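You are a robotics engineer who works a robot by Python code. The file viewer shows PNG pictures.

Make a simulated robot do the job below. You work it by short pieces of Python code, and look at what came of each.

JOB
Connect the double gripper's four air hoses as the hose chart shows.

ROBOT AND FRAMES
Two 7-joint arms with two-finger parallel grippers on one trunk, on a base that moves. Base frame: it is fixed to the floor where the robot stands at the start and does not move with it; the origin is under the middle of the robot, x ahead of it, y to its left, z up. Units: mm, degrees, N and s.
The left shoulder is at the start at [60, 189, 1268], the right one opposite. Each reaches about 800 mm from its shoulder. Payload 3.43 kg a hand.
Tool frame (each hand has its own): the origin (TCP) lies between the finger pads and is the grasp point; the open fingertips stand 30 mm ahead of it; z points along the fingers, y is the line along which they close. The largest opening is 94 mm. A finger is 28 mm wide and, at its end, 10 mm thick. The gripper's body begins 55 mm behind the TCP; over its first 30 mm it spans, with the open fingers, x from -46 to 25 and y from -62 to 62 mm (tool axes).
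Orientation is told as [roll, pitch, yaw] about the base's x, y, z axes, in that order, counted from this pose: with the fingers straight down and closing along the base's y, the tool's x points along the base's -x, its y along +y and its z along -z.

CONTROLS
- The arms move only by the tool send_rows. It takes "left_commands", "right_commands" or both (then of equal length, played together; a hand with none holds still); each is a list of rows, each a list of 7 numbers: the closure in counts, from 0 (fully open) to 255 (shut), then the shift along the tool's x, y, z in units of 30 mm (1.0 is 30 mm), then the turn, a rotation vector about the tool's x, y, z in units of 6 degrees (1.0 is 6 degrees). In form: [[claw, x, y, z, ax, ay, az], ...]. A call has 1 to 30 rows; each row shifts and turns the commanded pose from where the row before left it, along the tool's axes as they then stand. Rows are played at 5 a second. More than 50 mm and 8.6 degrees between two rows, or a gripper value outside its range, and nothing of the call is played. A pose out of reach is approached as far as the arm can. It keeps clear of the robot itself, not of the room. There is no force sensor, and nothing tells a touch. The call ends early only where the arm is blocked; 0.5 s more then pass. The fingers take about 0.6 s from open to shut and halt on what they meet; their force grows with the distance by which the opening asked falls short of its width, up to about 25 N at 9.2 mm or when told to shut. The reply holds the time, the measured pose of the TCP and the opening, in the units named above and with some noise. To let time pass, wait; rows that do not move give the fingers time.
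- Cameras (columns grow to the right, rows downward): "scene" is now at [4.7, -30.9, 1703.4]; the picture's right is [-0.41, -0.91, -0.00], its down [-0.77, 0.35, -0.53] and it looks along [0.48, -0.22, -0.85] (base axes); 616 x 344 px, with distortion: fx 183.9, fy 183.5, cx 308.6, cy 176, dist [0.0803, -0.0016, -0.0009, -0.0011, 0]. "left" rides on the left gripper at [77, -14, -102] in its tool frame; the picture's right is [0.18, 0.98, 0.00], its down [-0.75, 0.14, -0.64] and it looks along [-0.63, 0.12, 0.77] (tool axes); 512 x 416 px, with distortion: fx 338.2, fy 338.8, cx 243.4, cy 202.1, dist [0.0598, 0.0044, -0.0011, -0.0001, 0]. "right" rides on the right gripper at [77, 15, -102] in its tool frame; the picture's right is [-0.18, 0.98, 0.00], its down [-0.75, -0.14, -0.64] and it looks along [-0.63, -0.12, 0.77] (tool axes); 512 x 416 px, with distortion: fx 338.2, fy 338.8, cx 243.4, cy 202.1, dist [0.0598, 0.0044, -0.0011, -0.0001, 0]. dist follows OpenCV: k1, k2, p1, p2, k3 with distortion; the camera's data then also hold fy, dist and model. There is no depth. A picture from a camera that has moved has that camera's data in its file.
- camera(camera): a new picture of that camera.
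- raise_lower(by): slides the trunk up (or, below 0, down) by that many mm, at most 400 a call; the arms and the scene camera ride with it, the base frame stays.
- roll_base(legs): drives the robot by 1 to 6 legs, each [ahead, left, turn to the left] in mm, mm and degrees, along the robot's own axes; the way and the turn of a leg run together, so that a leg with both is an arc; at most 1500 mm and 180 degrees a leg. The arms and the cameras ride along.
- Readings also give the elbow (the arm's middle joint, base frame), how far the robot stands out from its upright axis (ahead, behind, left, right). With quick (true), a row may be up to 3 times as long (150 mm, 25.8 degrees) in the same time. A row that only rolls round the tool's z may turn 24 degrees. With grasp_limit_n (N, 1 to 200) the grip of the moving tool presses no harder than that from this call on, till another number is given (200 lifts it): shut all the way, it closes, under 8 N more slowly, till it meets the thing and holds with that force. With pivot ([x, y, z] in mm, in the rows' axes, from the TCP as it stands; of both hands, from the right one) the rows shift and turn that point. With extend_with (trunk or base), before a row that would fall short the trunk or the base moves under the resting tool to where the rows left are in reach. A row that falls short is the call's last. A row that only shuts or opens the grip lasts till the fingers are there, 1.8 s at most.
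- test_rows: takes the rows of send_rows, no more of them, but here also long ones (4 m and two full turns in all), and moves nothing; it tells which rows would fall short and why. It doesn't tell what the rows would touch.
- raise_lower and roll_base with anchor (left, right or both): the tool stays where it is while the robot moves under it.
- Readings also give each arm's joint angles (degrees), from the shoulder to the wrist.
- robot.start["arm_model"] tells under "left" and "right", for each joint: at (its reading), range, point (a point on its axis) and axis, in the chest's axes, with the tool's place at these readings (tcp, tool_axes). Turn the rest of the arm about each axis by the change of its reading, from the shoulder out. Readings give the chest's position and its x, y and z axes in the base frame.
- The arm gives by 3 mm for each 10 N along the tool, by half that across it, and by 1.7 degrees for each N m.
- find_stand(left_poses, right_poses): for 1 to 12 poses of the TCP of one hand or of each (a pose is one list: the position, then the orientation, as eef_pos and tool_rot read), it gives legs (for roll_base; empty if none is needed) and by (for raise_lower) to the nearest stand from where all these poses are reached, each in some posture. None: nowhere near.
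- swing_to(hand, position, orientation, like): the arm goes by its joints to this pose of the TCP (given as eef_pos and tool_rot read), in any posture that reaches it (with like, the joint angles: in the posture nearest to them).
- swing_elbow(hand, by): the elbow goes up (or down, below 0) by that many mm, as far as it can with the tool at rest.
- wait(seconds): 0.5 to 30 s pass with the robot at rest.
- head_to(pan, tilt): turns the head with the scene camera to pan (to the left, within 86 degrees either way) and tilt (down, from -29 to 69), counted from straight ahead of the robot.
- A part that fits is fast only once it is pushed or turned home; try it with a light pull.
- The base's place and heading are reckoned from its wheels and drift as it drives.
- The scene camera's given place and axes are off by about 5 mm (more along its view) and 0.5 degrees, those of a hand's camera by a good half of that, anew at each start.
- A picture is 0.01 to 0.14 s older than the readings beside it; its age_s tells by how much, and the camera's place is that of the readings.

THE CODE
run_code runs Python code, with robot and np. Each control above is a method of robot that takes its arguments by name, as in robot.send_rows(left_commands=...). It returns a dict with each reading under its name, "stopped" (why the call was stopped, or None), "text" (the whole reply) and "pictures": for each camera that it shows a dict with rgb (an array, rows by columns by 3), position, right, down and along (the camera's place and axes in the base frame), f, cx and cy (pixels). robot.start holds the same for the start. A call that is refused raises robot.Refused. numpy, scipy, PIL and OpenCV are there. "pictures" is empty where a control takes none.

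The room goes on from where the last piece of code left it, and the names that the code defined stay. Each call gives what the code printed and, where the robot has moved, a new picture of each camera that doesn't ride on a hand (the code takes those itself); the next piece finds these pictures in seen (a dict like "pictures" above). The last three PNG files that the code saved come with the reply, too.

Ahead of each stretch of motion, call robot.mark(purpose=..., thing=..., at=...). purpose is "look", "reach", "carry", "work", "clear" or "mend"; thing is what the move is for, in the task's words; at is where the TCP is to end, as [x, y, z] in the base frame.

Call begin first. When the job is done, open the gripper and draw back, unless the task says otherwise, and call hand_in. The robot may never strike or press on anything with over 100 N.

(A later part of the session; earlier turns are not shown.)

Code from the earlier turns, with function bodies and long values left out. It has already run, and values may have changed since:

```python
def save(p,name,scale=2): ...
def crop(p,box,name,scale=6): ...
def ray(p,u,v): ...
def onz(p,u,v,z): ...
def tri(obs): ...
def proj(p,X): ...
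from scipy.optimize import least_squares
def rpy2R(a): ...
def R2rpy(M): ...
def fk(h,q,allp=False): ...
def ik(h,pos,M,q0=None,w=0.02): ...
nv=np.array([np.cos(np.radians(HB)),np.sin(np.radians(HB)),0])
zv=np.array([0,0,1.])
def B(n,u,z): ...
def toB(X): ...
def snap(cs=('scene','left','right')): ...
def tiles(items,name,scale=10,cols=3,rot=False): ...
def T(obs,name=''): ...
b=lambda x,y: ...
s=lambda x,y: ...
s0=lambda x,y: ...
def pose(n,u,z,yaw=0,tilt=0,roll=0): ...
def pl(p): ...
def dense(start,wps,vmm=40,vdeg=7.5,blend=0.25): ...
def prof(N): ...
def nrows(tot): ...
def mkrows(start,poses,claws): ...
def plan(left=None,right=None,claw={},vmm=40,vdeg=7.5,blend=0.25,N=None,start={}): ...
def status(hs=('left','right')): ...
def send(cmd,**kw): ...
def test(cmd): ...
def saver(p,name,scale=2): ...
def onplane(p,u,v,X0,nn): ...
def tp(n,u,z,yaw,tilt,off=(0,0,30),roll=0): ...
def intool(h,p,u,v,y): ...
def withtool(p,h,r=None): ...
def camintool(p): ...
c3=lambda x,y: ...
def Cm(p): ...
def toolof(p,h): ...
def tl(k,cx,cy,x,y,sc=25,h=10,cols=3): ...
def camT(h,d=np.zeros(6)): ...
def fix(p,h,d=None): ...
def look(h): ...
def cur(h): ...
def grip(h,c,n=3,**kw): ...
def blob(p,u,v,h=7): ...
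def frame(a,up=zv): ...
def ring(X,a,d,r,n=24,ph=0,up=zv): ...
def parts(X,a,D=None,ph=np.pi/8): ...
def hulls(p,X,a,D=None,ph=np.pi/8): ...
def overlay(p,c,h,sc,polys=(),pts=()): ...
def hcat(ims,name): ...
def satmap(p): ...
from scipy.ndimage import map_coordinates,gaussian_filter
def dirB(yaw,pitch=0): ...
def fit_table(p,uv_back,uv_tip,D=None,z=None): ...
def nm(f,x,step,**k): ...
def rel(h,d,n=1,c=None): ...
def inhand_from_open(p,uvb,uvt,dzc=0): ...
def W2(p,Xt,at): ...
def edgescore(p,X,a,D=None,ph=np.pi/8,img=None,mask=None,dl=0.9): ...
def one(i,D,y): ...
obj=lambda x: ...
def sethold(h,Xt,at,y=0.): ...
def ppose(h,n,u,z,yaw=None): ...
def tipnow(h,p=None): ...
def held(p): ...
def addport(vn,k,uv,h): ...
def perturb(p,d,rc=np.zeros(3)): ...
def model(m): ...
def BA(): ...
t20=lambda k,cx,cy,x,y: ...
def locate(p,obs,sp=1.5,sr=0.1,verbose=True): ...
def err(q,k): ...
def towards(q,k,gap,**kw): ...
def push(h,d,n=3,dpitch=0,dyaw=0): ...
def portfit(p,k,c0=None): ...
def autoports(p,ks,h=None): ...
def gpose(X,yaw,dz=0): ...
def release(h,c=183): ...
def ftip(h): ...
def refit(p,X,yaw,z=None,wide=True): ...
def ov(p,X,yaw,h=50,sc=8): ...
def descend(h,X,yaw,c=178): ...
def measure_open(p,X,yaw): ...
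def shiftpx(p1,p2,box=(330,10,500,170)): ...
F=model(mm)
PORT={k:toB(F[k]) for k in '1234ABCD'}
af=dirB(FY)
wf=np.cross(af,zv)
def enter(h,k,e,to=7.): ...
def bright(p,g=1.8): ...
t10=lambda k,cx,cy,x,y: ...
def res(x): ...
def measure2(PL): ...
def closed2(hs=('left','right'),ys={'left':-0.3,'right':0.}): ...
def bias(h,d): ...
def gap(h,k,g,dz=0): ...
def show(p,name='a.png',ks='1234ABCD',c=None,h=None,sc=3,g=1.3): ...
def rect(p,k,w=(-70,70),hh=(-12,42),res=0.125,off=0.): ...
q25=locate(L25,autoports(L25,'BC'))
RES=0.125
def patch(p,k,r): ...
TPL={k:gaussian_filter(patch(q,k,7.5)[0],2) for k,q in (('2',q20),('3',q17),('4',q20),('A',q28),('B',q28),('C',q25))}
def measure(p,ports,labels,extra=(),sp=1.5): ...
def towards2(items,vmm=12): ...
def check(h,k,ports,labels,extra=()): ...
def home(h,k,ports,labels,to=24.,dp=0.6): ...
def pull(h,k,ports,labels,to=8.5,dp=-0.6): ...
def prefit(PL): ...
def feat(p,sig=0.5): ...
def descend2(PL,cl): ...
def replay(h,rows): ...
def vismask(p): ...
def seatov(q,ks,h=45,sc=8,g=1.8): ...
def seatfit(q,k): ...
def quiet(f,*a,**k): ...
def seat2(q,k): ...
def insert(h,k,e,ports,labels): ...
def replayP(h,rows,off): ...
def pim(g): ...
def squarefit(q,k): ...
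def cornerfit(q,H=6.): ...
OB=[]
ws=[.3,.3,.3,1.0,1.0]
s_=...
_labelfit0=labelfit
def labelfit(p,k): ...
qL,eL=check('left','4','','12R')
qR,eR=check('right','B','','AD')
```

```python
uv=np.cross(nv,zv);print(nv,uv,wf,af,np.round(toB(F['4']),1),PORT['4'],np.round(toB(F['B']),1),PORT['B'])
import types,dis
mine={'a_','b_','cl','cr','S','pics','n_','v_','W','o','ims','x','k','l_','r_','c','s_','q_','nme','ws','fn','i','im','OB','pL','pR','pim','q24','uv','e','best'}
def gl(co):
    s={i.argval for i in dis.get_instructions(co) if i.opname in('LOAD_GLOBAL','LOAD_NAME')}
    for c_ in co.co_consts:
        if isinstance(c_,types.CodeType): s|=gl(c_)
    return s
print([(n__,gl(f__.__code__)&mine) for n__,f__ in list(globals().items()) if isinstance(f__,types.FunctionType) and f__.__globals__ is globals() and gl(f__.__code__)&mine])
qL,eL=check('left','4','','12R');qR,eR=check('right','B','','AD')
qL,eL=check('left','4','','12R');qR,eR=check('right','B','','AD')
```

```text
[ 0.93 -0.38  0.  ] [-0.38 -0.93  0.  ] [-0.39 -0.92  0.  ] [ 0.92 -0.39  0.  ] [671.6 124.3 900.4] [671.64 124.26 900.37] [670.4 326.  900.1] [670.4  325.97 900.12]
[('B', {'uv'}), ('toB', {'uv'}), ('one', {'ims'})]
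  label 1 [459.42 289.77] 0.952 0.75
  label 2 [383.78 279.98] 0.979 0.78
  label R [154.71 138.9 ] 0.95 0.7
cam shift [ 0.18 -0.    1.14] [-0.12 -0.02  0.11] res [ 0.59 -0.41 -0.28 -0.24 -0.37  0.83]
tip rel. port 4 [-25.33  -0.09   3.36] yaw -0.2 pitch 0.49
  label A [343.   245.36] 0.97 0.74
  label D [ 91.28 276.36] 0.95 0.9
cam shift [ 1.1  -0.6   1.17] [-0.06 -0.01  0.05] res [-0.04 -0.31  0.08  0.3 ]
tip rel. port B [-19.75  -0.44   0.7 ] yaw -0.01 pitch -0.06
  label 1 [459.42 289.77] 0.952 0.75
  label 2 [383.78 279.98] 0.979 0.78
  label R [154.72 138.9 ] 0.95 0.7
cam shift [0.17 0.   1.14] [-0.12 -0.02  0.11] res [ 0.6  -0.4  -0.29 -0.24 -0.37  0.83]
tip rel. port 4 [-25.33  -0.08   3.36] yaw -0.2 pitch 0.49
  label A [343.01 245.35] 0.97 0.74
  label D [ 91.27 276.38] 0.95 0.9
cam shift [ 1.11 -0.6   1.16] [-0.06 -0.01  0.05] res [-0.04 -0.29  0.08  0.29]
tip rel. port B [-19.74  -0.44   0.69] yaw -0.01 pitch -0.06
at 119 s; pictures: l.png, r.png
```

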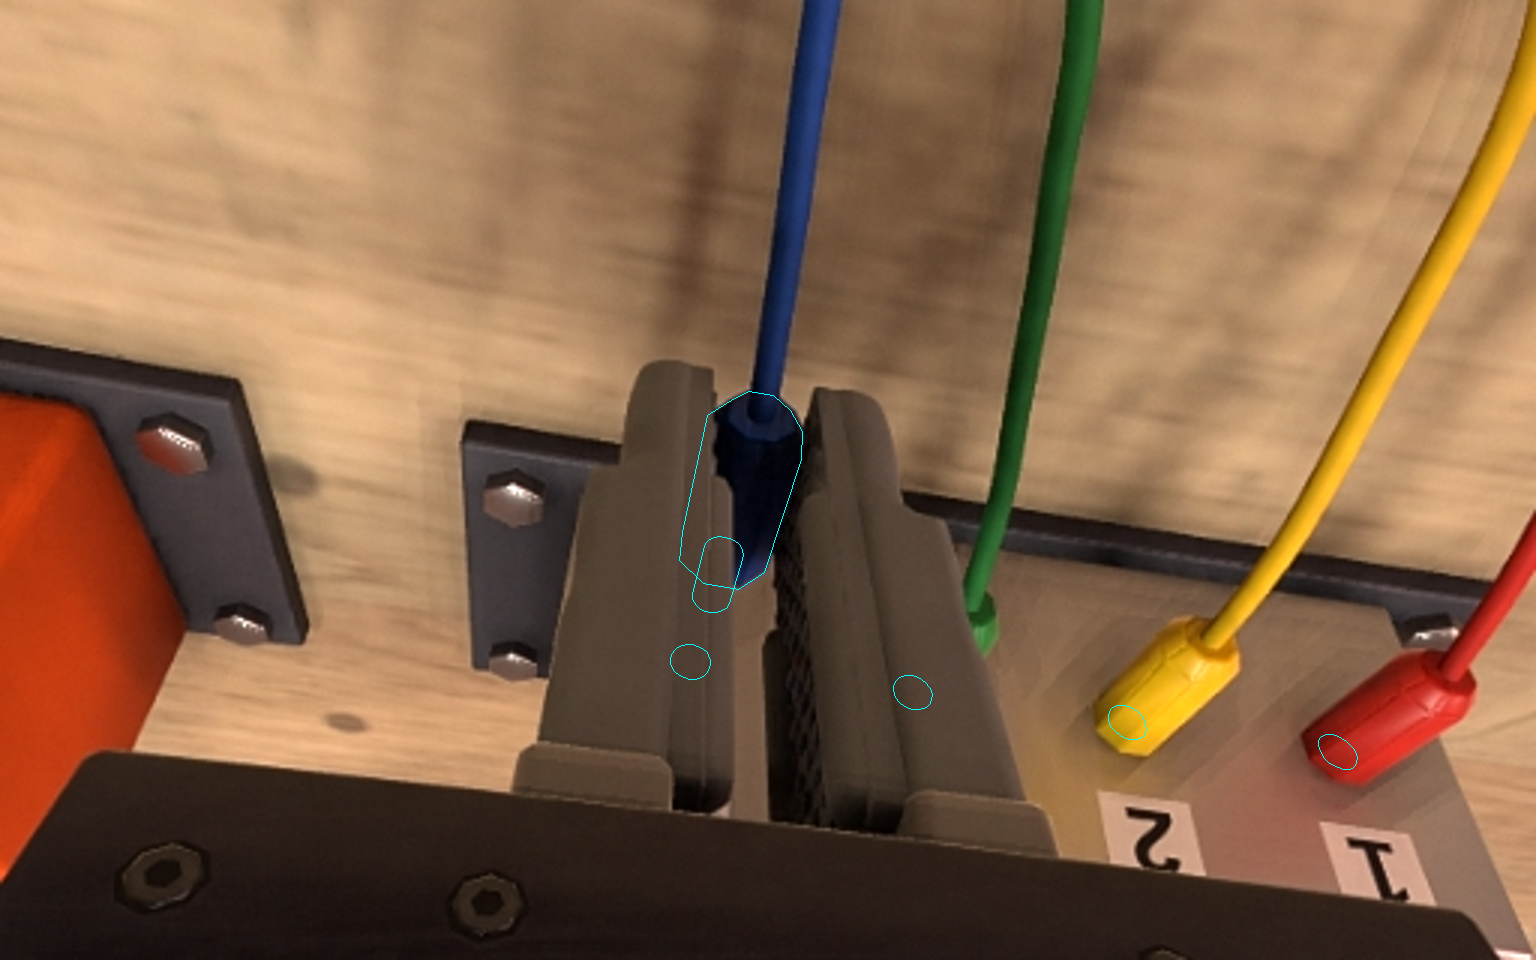

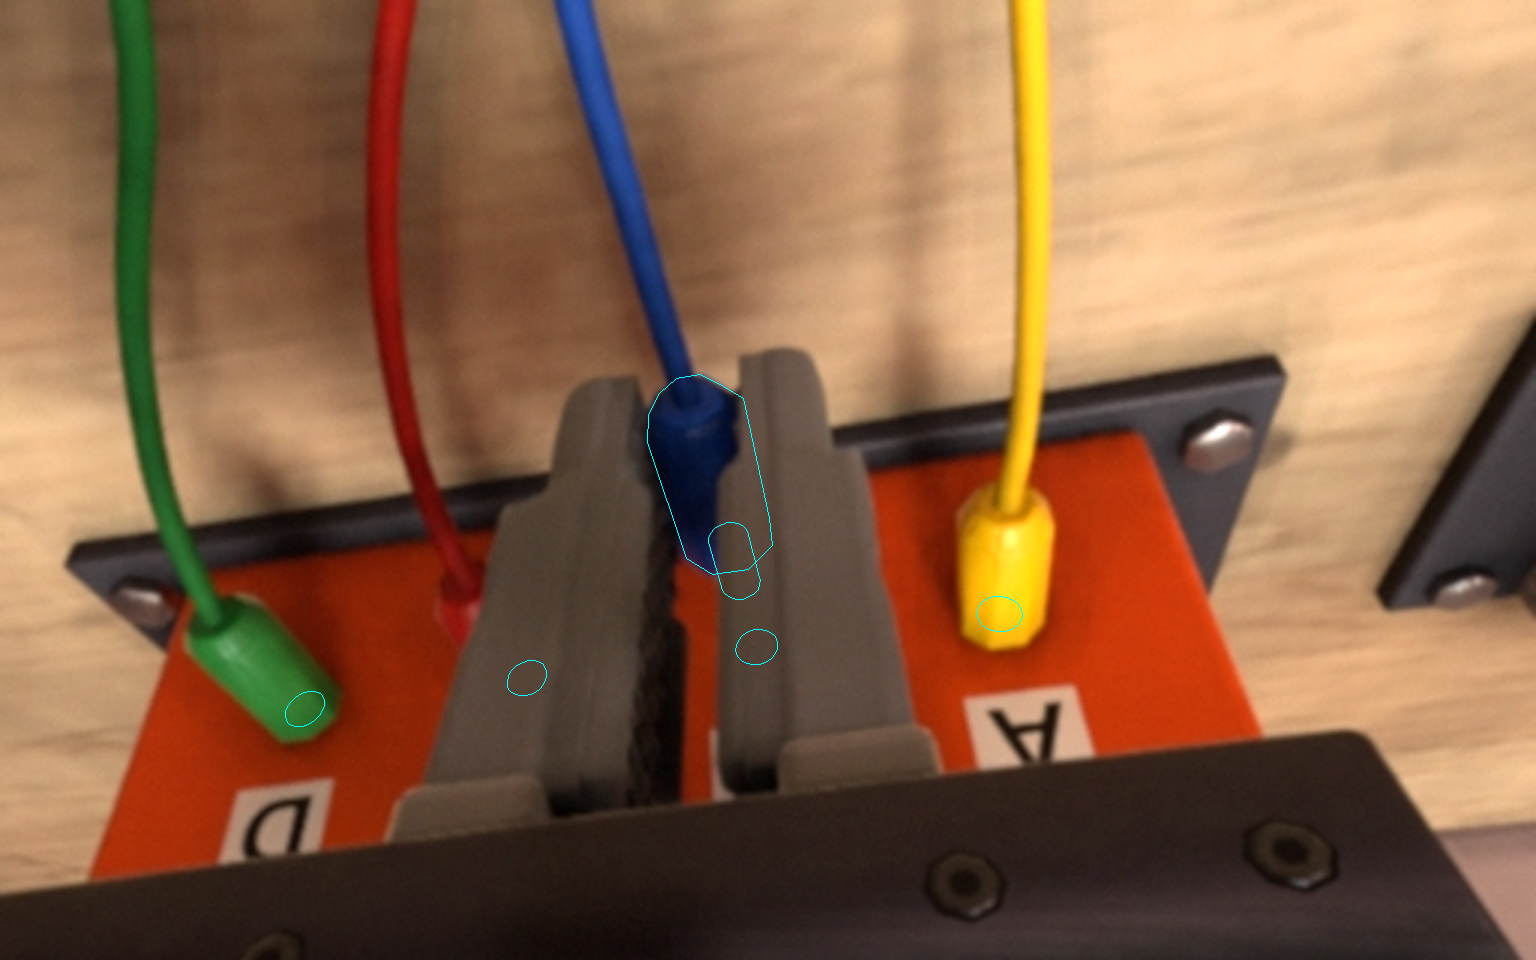

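```python
robot.mark(purpose="carry", thing="blue hose to ports 4 and B", at=[float(x) for x in gap('left','4',5.5)[0]])
send(towards2([(qL,'4',5.5),(qR,'B',7)]))
```

```text
left [630.37 124.85 925.04] rpy [  0.18 -13.75  -0.75] open 12.9 q [-10.5, 76.3, -11.9, 87.1, -9.1, 15.1, 18.3]
right [624.26 326.82 925.25] rpy [ -0.18 -13.8   -0.62] open 12.7 q [-11.1, 70.3, -0.7, 82.3, -11.6, 14.6, 22.4]
t 119.6 stopped None chest [  58.11  226.27 1271.1 ]
at 120 s; pictures: scene
```

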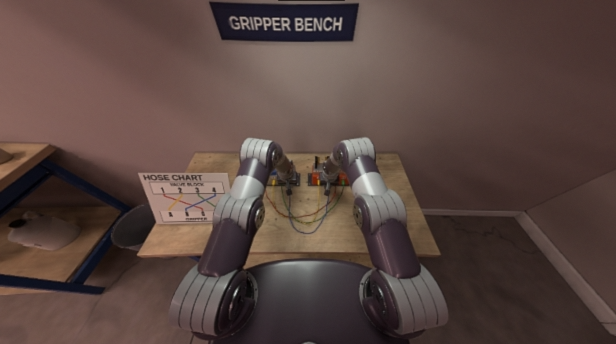

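```python
qL,eL=check('left','4','','12R');qR,eR=check('right','B','','AD')
```

```text
label 1 [491.64 280.52] 0.957 0.97
  label 2 [407.69 270.04] 0.983 1.0
  label R [151.34 118.52] 0.95 0.7
cam shift [-0.6  -0.77  0.29] [-0.03 -0.02  0.14] res [ 0.69 -0.16 -0.69 -0.15  0.05  0.55]
tip rel. port 4 [-4.47  0.24 -0.67] yaw -0.11 pitch -0.14
  label A [346.62 234.51] 0.971 1.0
  label D [ 78.12 268.4 ] 0.95 0.9
cam shift [ 2.43 -1.23  0.11] [-0.11  0.02  0.11] res [-0.13 -0.46  0.24  0.57]
tip rel. port B [-6.97  0.12 -0.65] yaw -0.1 pitch -0.1
at 120 s; pictures: l.png, r.png
```

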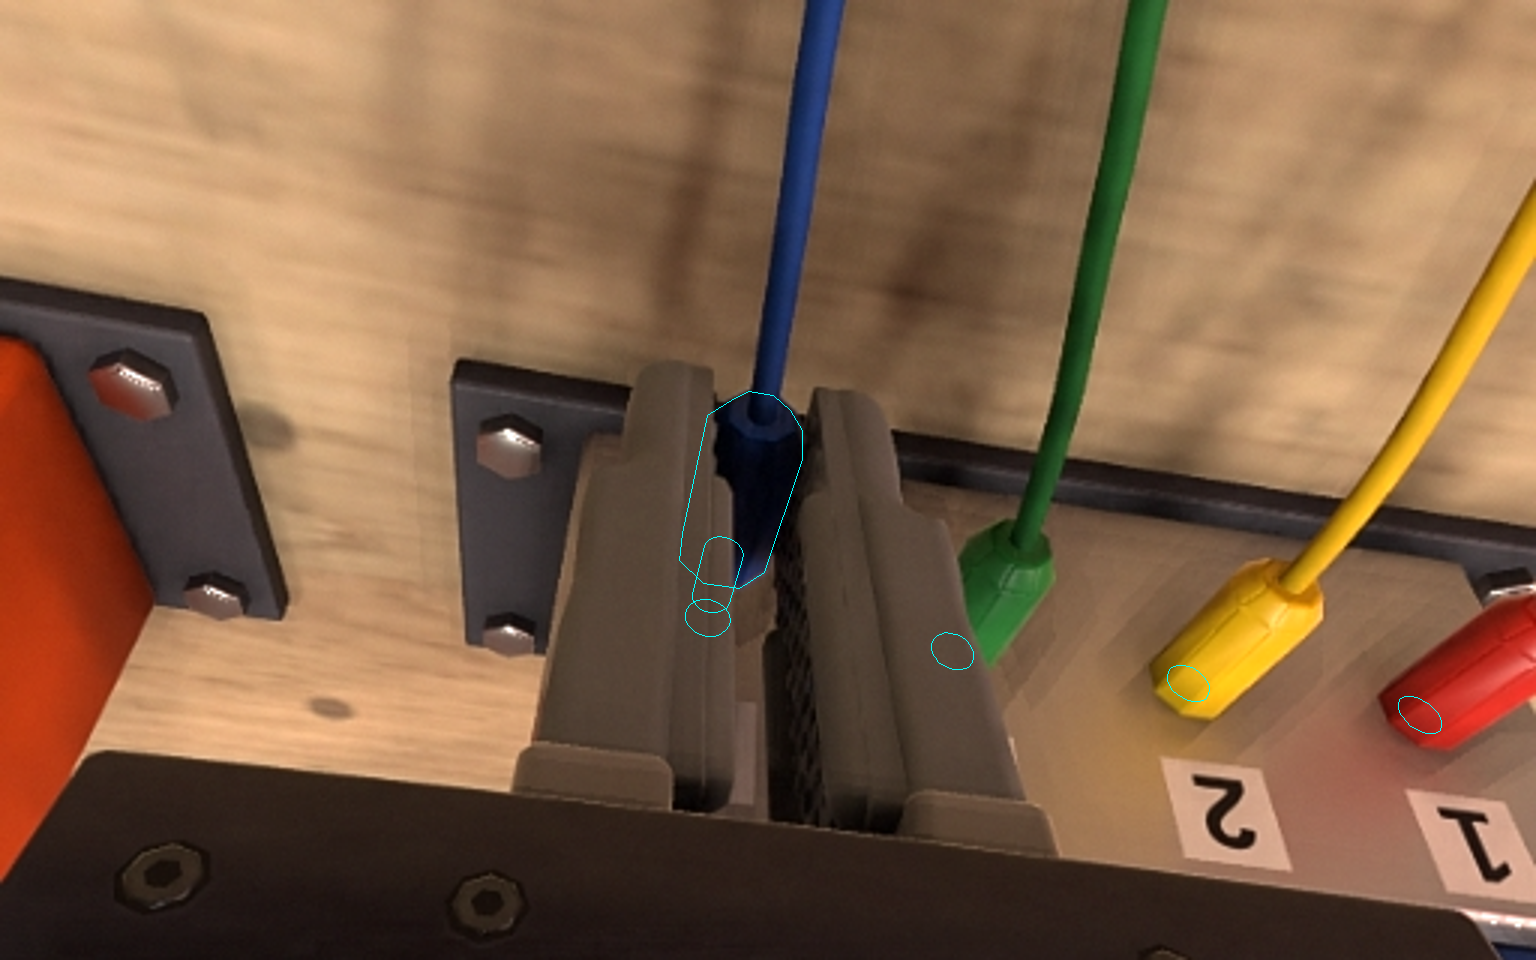

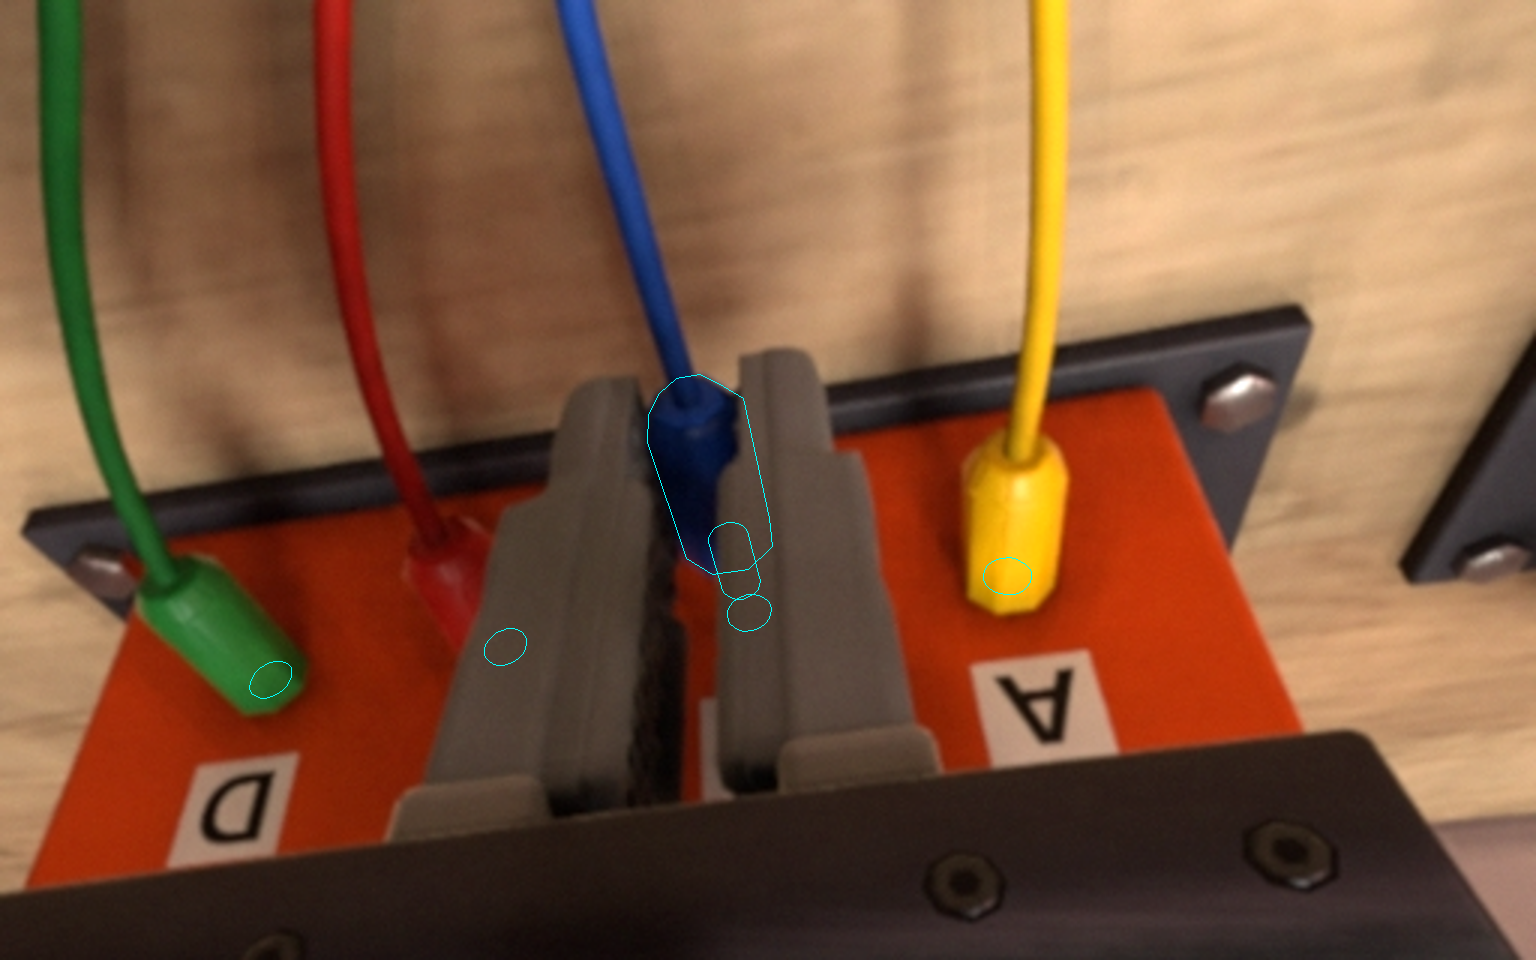

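```python
THING="blue hose's plug into valve port 4"
qL,eL=insert('left','4',eL+np.array([0,0,0.4]),'','2R')
```

```text
left [640.3  124.22 926.45] rpy [  0.16 -13.46  -0.51] open 12.9 q [-10.4, 78.1, -12.7, 83.2, -7.7, 18.3, 16.8]
t 120.7 stopped None chest [  55.76  225.29 1271.  ]
  label 2 [419.32 258.39] 0.983 1.0
  label R [150.81 102.23] 0.95 0.7
cam shift [ 0.21 -0.29  0.23] [-0.03 -0.01  0.03] res [ 0.06 -0.09 -0.08  0.19]
tip rel. port 4 [6.14 0.15 0.46] yaw 0.0 pitch -0.43
left [647.75 123.93 925.68] rpy [  0.68 -13.    -0.56] open 13.0 q [-10.2, 80.3, -13.4, 78.7, -7.0, 21.7, 15.8]
t 122.0 stopped None chest [  52.89  225.93 1272.2 ]
  label 2 [428.47 251.69] 0.982 1.0
  label R [149.33  92.56] 0.95 0.7
cam shift [-0.19  0.28  0.54] [-0.14 -0.01  0.11] res [ 0.26 -0.41 -0.52  0.78]
tip rel. port 4 [13.04  0.08 -0.24] yaw 0.16 pitch -0.86
left [647.15 124.28 924.43] rpy [  0.22 -13.97  -0.45] open 12.9 q [-10.2, 78.1, -12.4, 82.5, -7.8, 18.0, 16.9]
t 122.9 stopped None chest [  61.19  225.88 1271.9 ]
  label 2 [428.12 253.61] 0.982 1.0
  label R [149.85  91.48] 0.95 0.7
cam shift [-0.05 -0.25  1.16] [-0.08 -0.02  0.07] res [ 0.19 -0.23 -0.35  0.5 ]
tip rel. port 4 [13.01  0.08 -0.24] yaw 0.13 pitch 0.1
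at 123 s; pictures: scene, l.png
```

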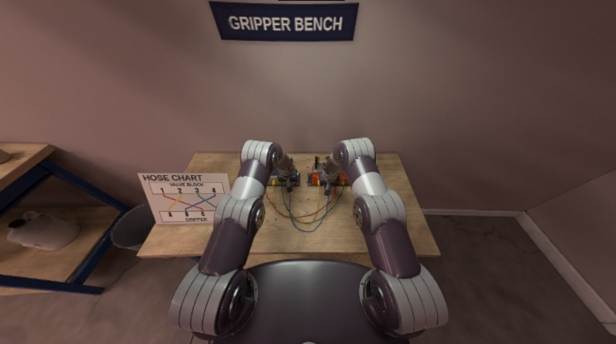

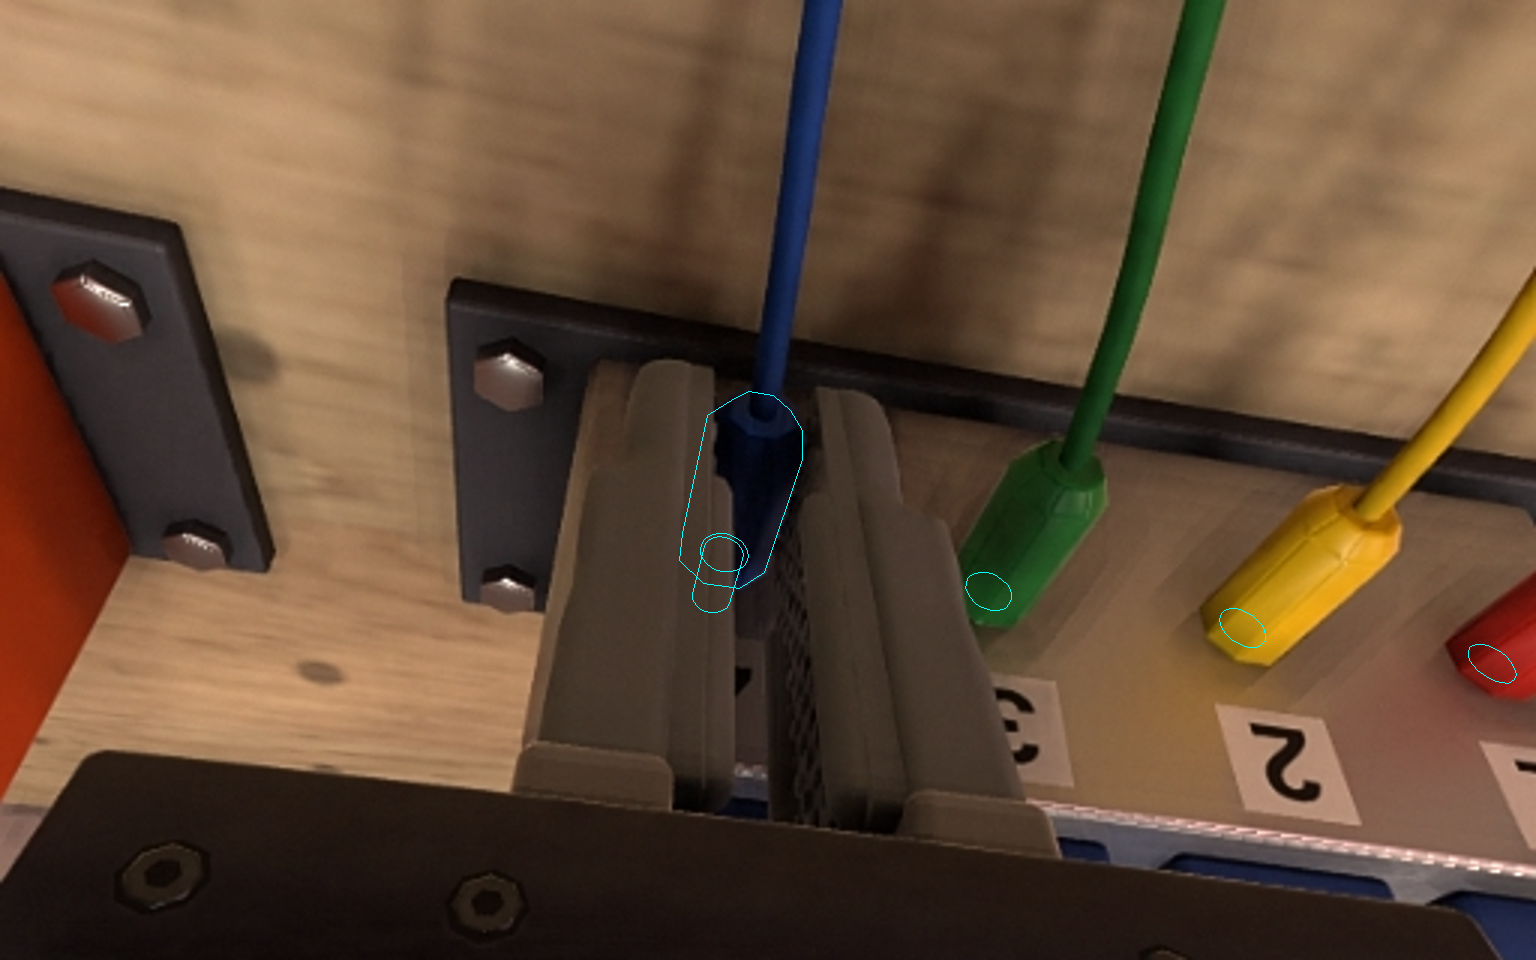

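```python
robot.mark(purpose="clear", thing="blue hose's plug in valve port 4", at=[float(x) for x in cur('left')[0]])
send({'left_commands':release('left',188)})
```

```text
left [642.68 124.05 925.88] rpy [  0.2  -13.48  -0.45] open 24.7 q [-10.2, 78.0, -12.3, 82.5, -7.2, 18.6, 16.3]
t 123.8 stopped None chest [  58.87  226.29 1270.9 ]
at 124 s; pictures: scene
```

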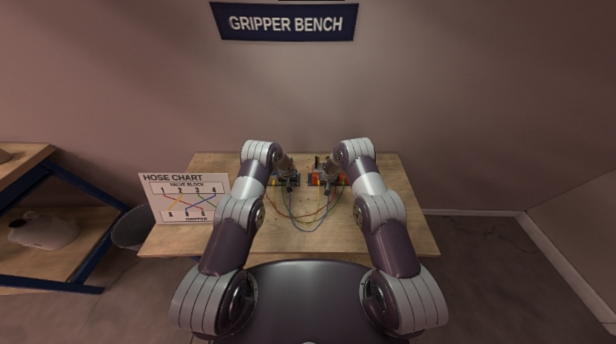

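```python
q4=quiet(measure,look('left'),'','2R');print('seat',seatfit(q4,'4'),seatfit(q4,'2'))
hcat(seatov(q4,'42',g=2.5,sc=8),'a.png')
qR,eR=check('right','B','','AD')
```

```text
seat 0.6 0.4
  label A [346.45 234.84] 0.973 1.0
  label D [ 77.49 268.74] 0.95 0.9
cam shift [ 2.36 -1.26  0.18] [-0.11  0.02  0.11] res [-0.12 -0.45  0.23  0.57]
tip rel. port B [-6.78 -0.02 -0.9 ] yaw -0.1 pitch -0.12
at 124 s; pictures: a.png, r.png
```

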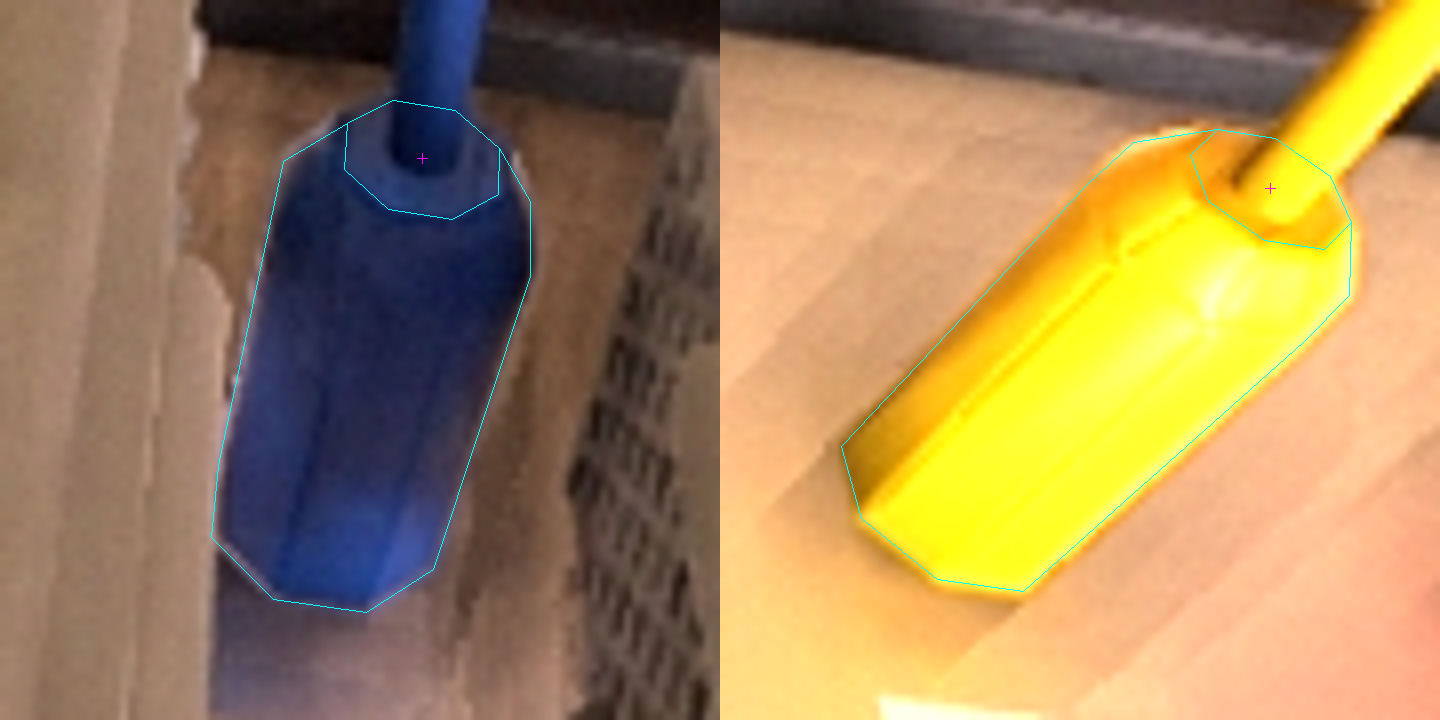

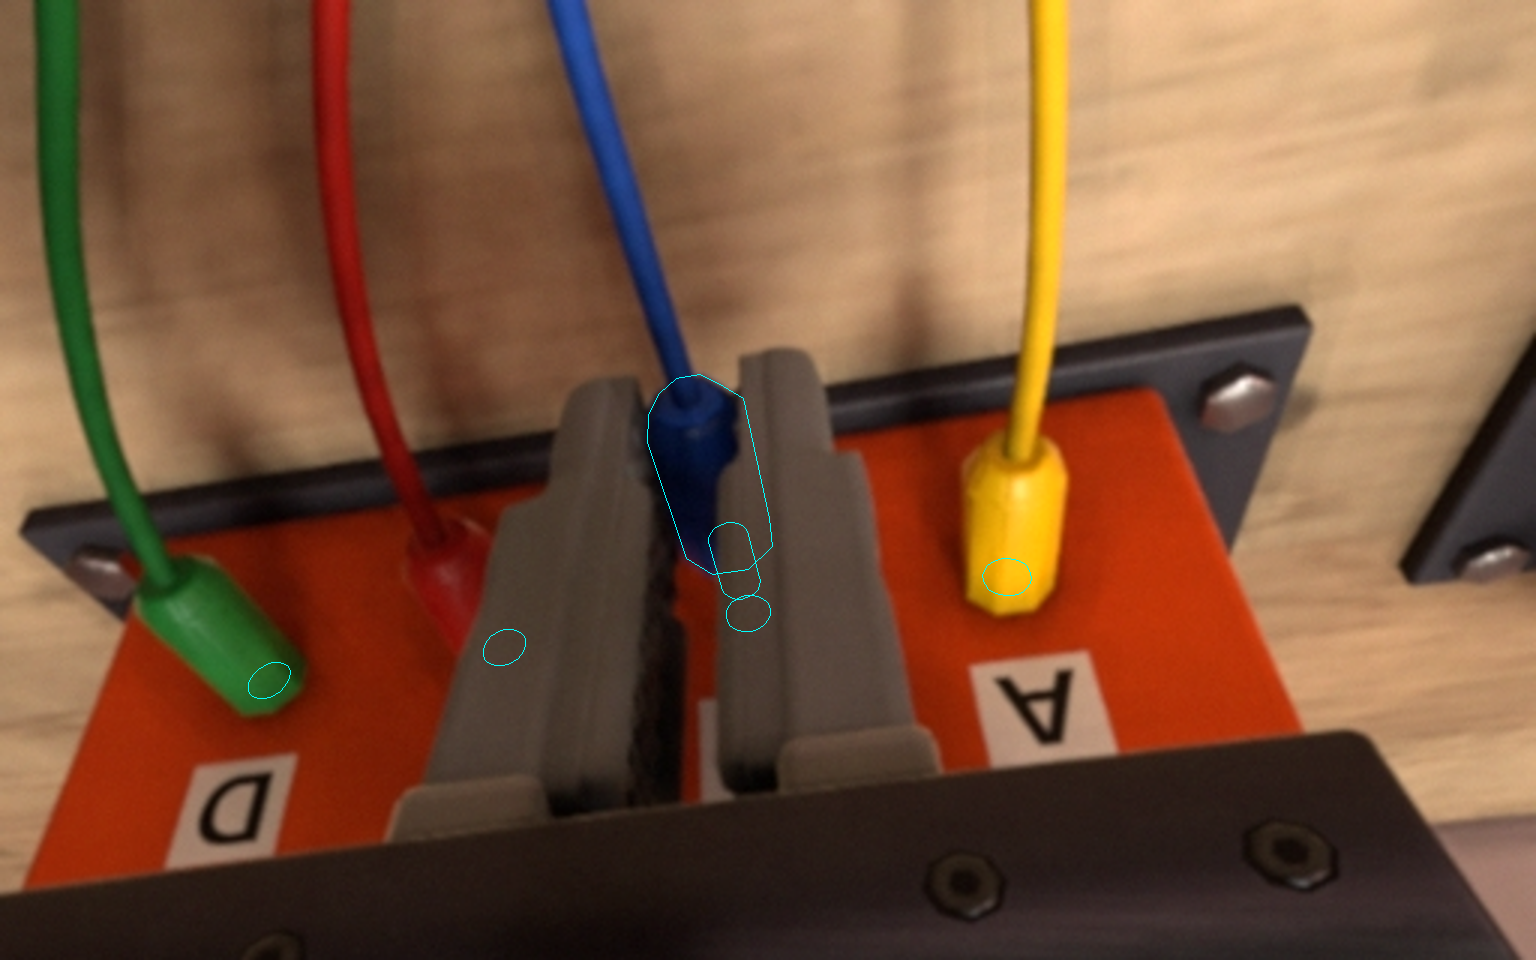

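```python
THING="blue hose's plug into gripper port B"
qR,eR=insert('right','B',eR+np.array([0,0,0.4]),'','AD')
```

```text
right [635.81 326.73 924.25] rpy [ -0.26 -13.45  -0.47] open 12.7 q [-10.8, 72.3, -1.9, 78.8, -9.3, 17.6, 19.8]
t 124.8 stopped None chest [  56.24  225.42 1270.9 ]
  label A [347.52 221.17] 0.965 1.0
  label D [ 61.63 267.92] 0.95 0.9
cam shift [ 2.99 -1.53 -0.33] [ 1.1  -0.48 -0.66] res [ 0.58  4.41 -0.57 -4.71]
tip rel. port B [ 4.74 -1.02 -2.7 ] yaw -0.73 pitch -0.47
NOT ENTERED
at 125 s; pictures: scene, r.png
```

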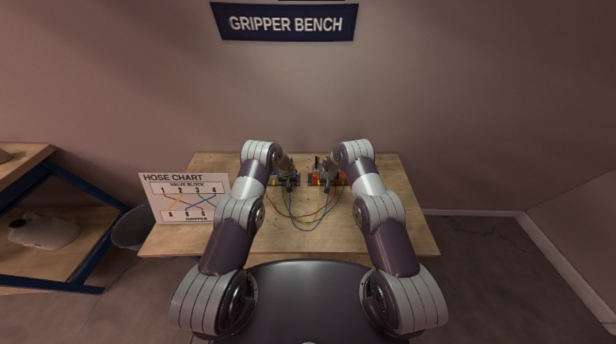

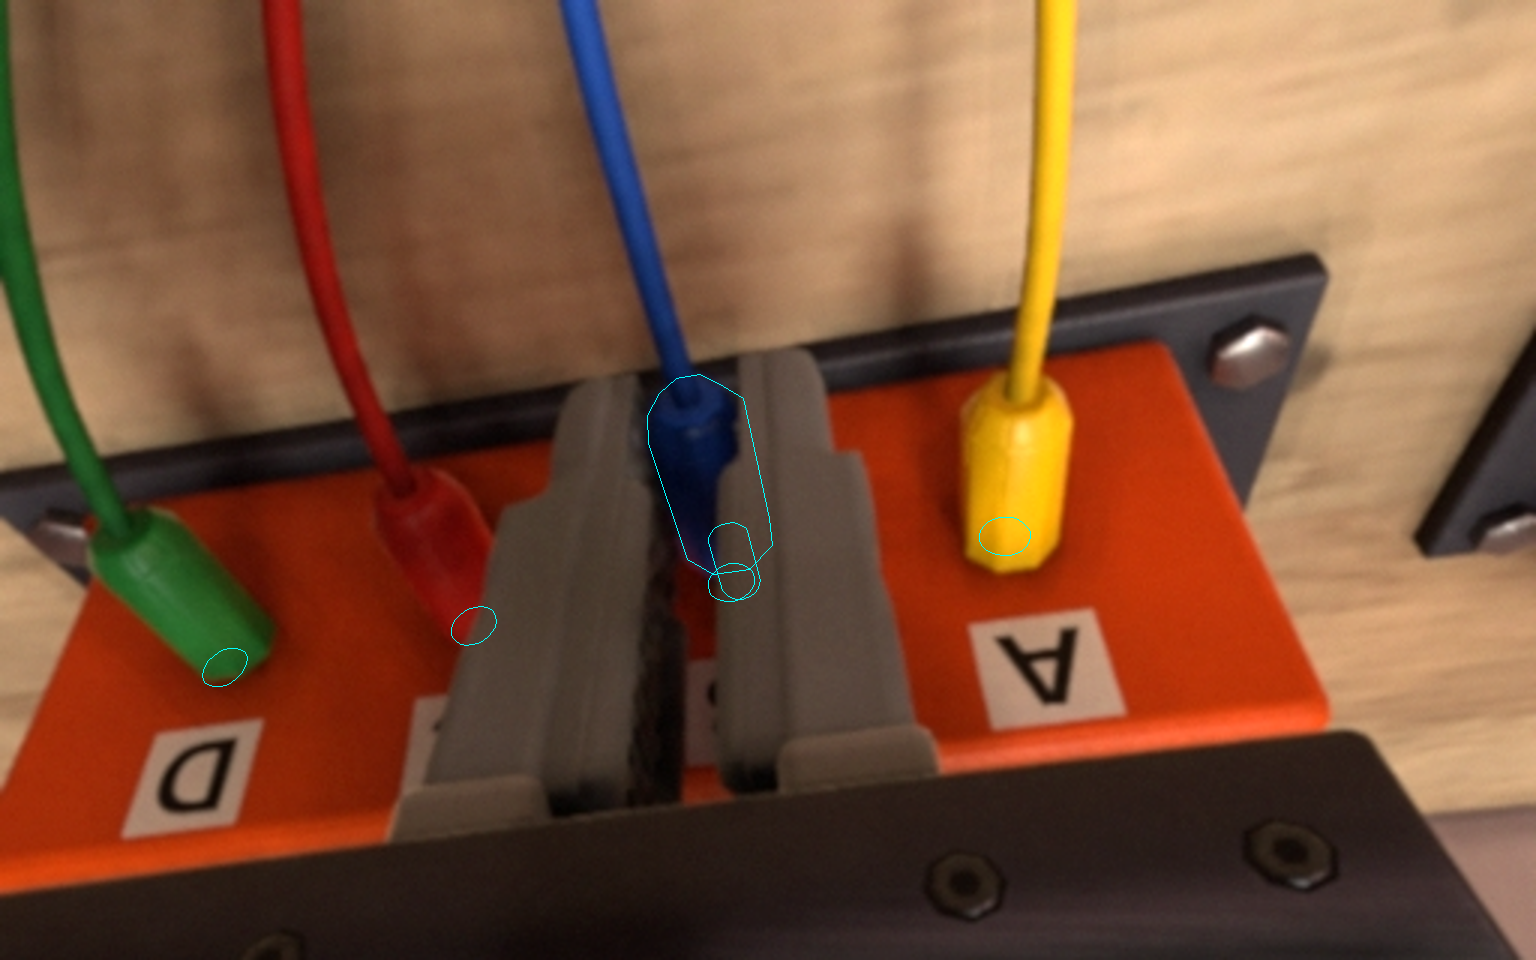

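```python
pR=look('right');qA=measure(pR,'','A');err(qA,'B')
sA=squarefit(qA,'A');sD=squarefit(qA,'D');print(np.round(sA,2),np.round(sD,2))
keep=F['lD'].copy()
F['lD']=keep+((sD[0]+sD[1])/2-(sA[0]+sA[1])/2)*wf-(sD[2]-sA[2])*zv
print(np.round(squarefit(qA,'D'),2),TPL['A'].shape)
TPL['D']=gaussian_filter(patch(qA,'D',7.5)[0],1.5);F['lD']=keep
def labelfit(p,k):
    if k=='R':
        c,x,s=cornerfit(p);return c,(0.95 if s>20 else 0.),0.7
    return _labelfit0(p,k)
hcat([pim(TPL['A']),pim(TPL['D'])],'a.png')
qR,eR=check('right','B','','AD')
```

```text
label A [347.48 221.23] 0.972 1.0
cam shift [ 1.03 -1.14  2.06] [-0.   -0.04  0.01] res [0.07 0.1 ]
tip rel. port B [ 3.02 -0.01  0.08] yaw -0.07 pitch -0.44
[-9.11  9.3   8.85] [-8.32 10.18  9.28]
[-9.15  9.34  8.85] (121, 121)
  label A [347.47 221.2 ] 0.971 1.0
  label D [ 64.69 257.68] 0.999 1.0
cam shift [ 1.73 -1.24  1.75] [-0.09 -0.01  0.08] res [-0.02 -0.28  0.11  0.42]
tip rel. port B [ 3.74 -0.11 -0.19] yaw 0.0 pitch -0.44
at 125 s; pictures: a.png, r.png
```

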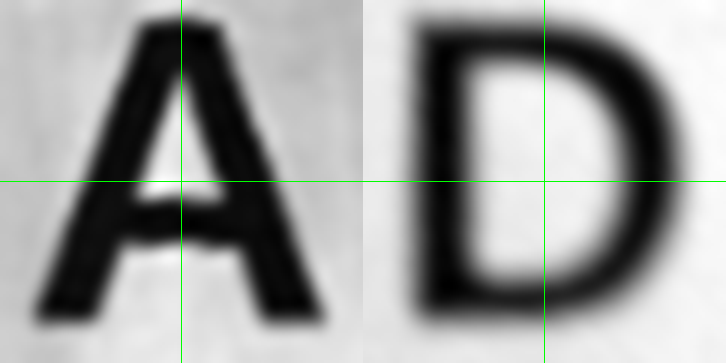

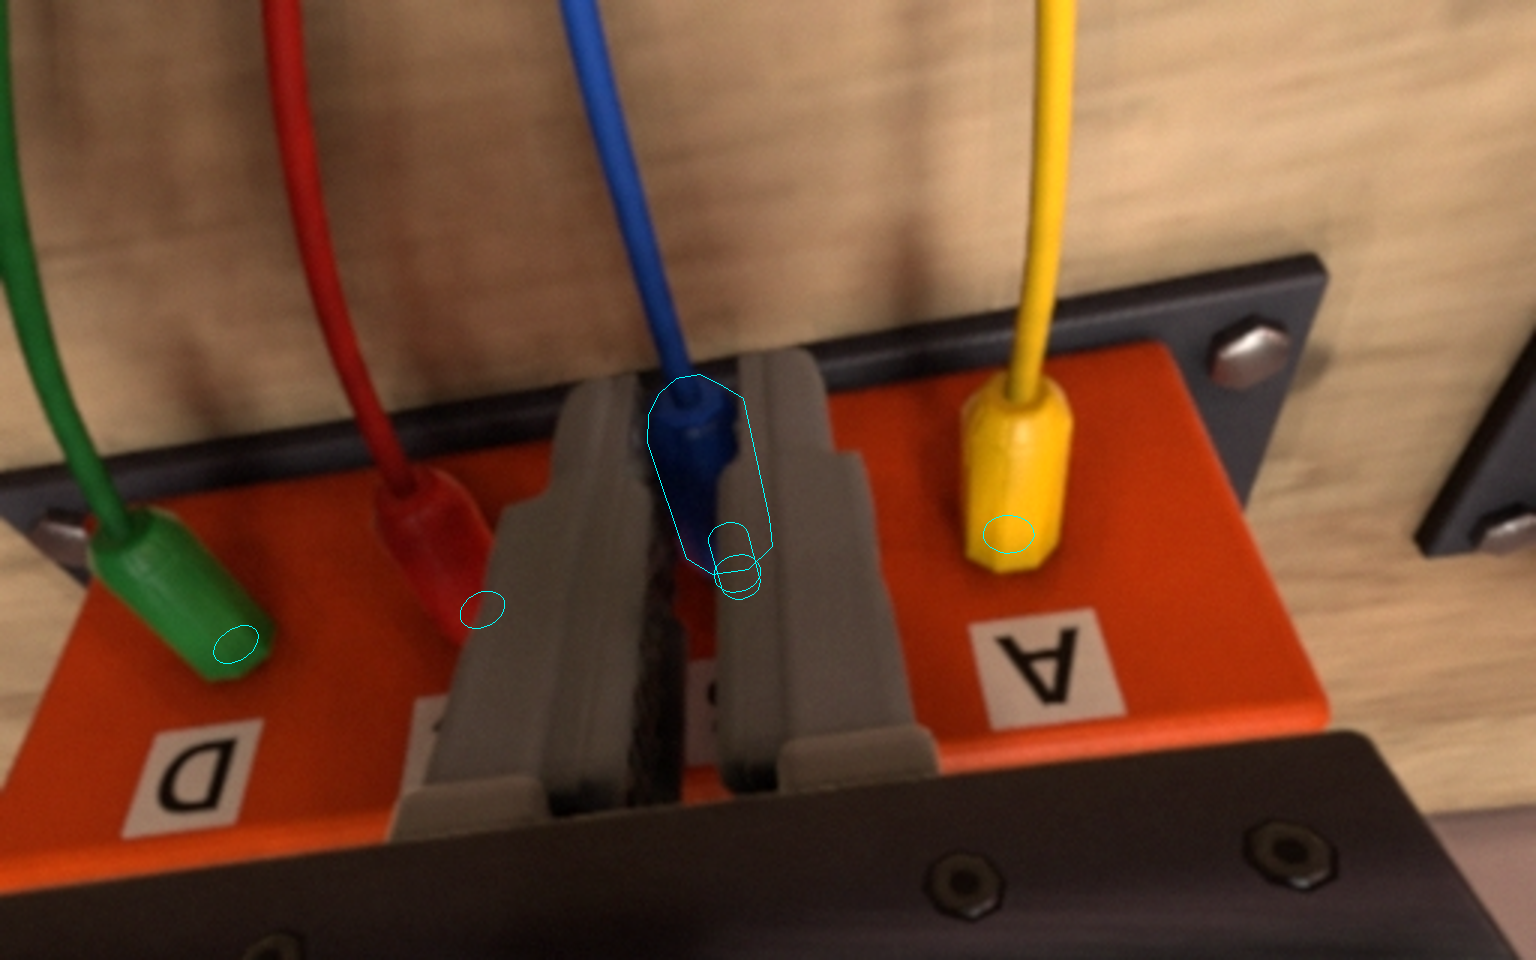

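```python
robot.mark(purpose="work",thing=THING,at=[float(x) for x in ppose('right',*toB(F['B']+af*12.7))[0]])
qR,eR=home('right','B','','AD',to=23.5)
show(qR,'a.png',g=1.7)
if eR[0]>=11.6: qR,eR=pull('right','B','','AD')
else: print('NOT HOME')
```

```text
right [645.38 326.79 924.85] rpy [ -0.01 -13.6   -0.4 ] open 12.7 q [-10.4, 74.8, -3.0, 74.7, -7.2, 20.3, 17.3]
t 126.2 stopped None chest [  53.65  226.48 1271.7 ]
  label A [349.48 208.87] 0.97 1.0
  label D [ 51.6  248.98] 0.998 1.0
cam shift [ 1.72 -1.02  0.92] [-0.09  0.01  0.09] res [-0.05 -0.31  0.12  0.41]
tip rel. port B [13.36 -0.09 -0.36] yaw 0.13 pitch -0.3
right [644.36 326.95 924.82] rpy [ -0.14 -14.6   -0.61] open 12.7 q [-10.8, 72.5, -1.7, 77.9, -10.3, 16.9, 20.9]
t 127.0 stopped None chest [  60.6   226.55 1271.3 ]
  label A [349.38 209.54] 0.971 1.0
  label D [ 52.55 249.89] 0.998 1.0
cam shift [ 2.34 -1.33  0.42] [-0.05 -0.01  0.07] res [-0.06 -0.17  0.15  0.26]
tip rel. port B [13.4  -0.07 -0.27] yaw -0.12 pitch 0.69
at 127 s; pictures: scene, a.png, r.png
```

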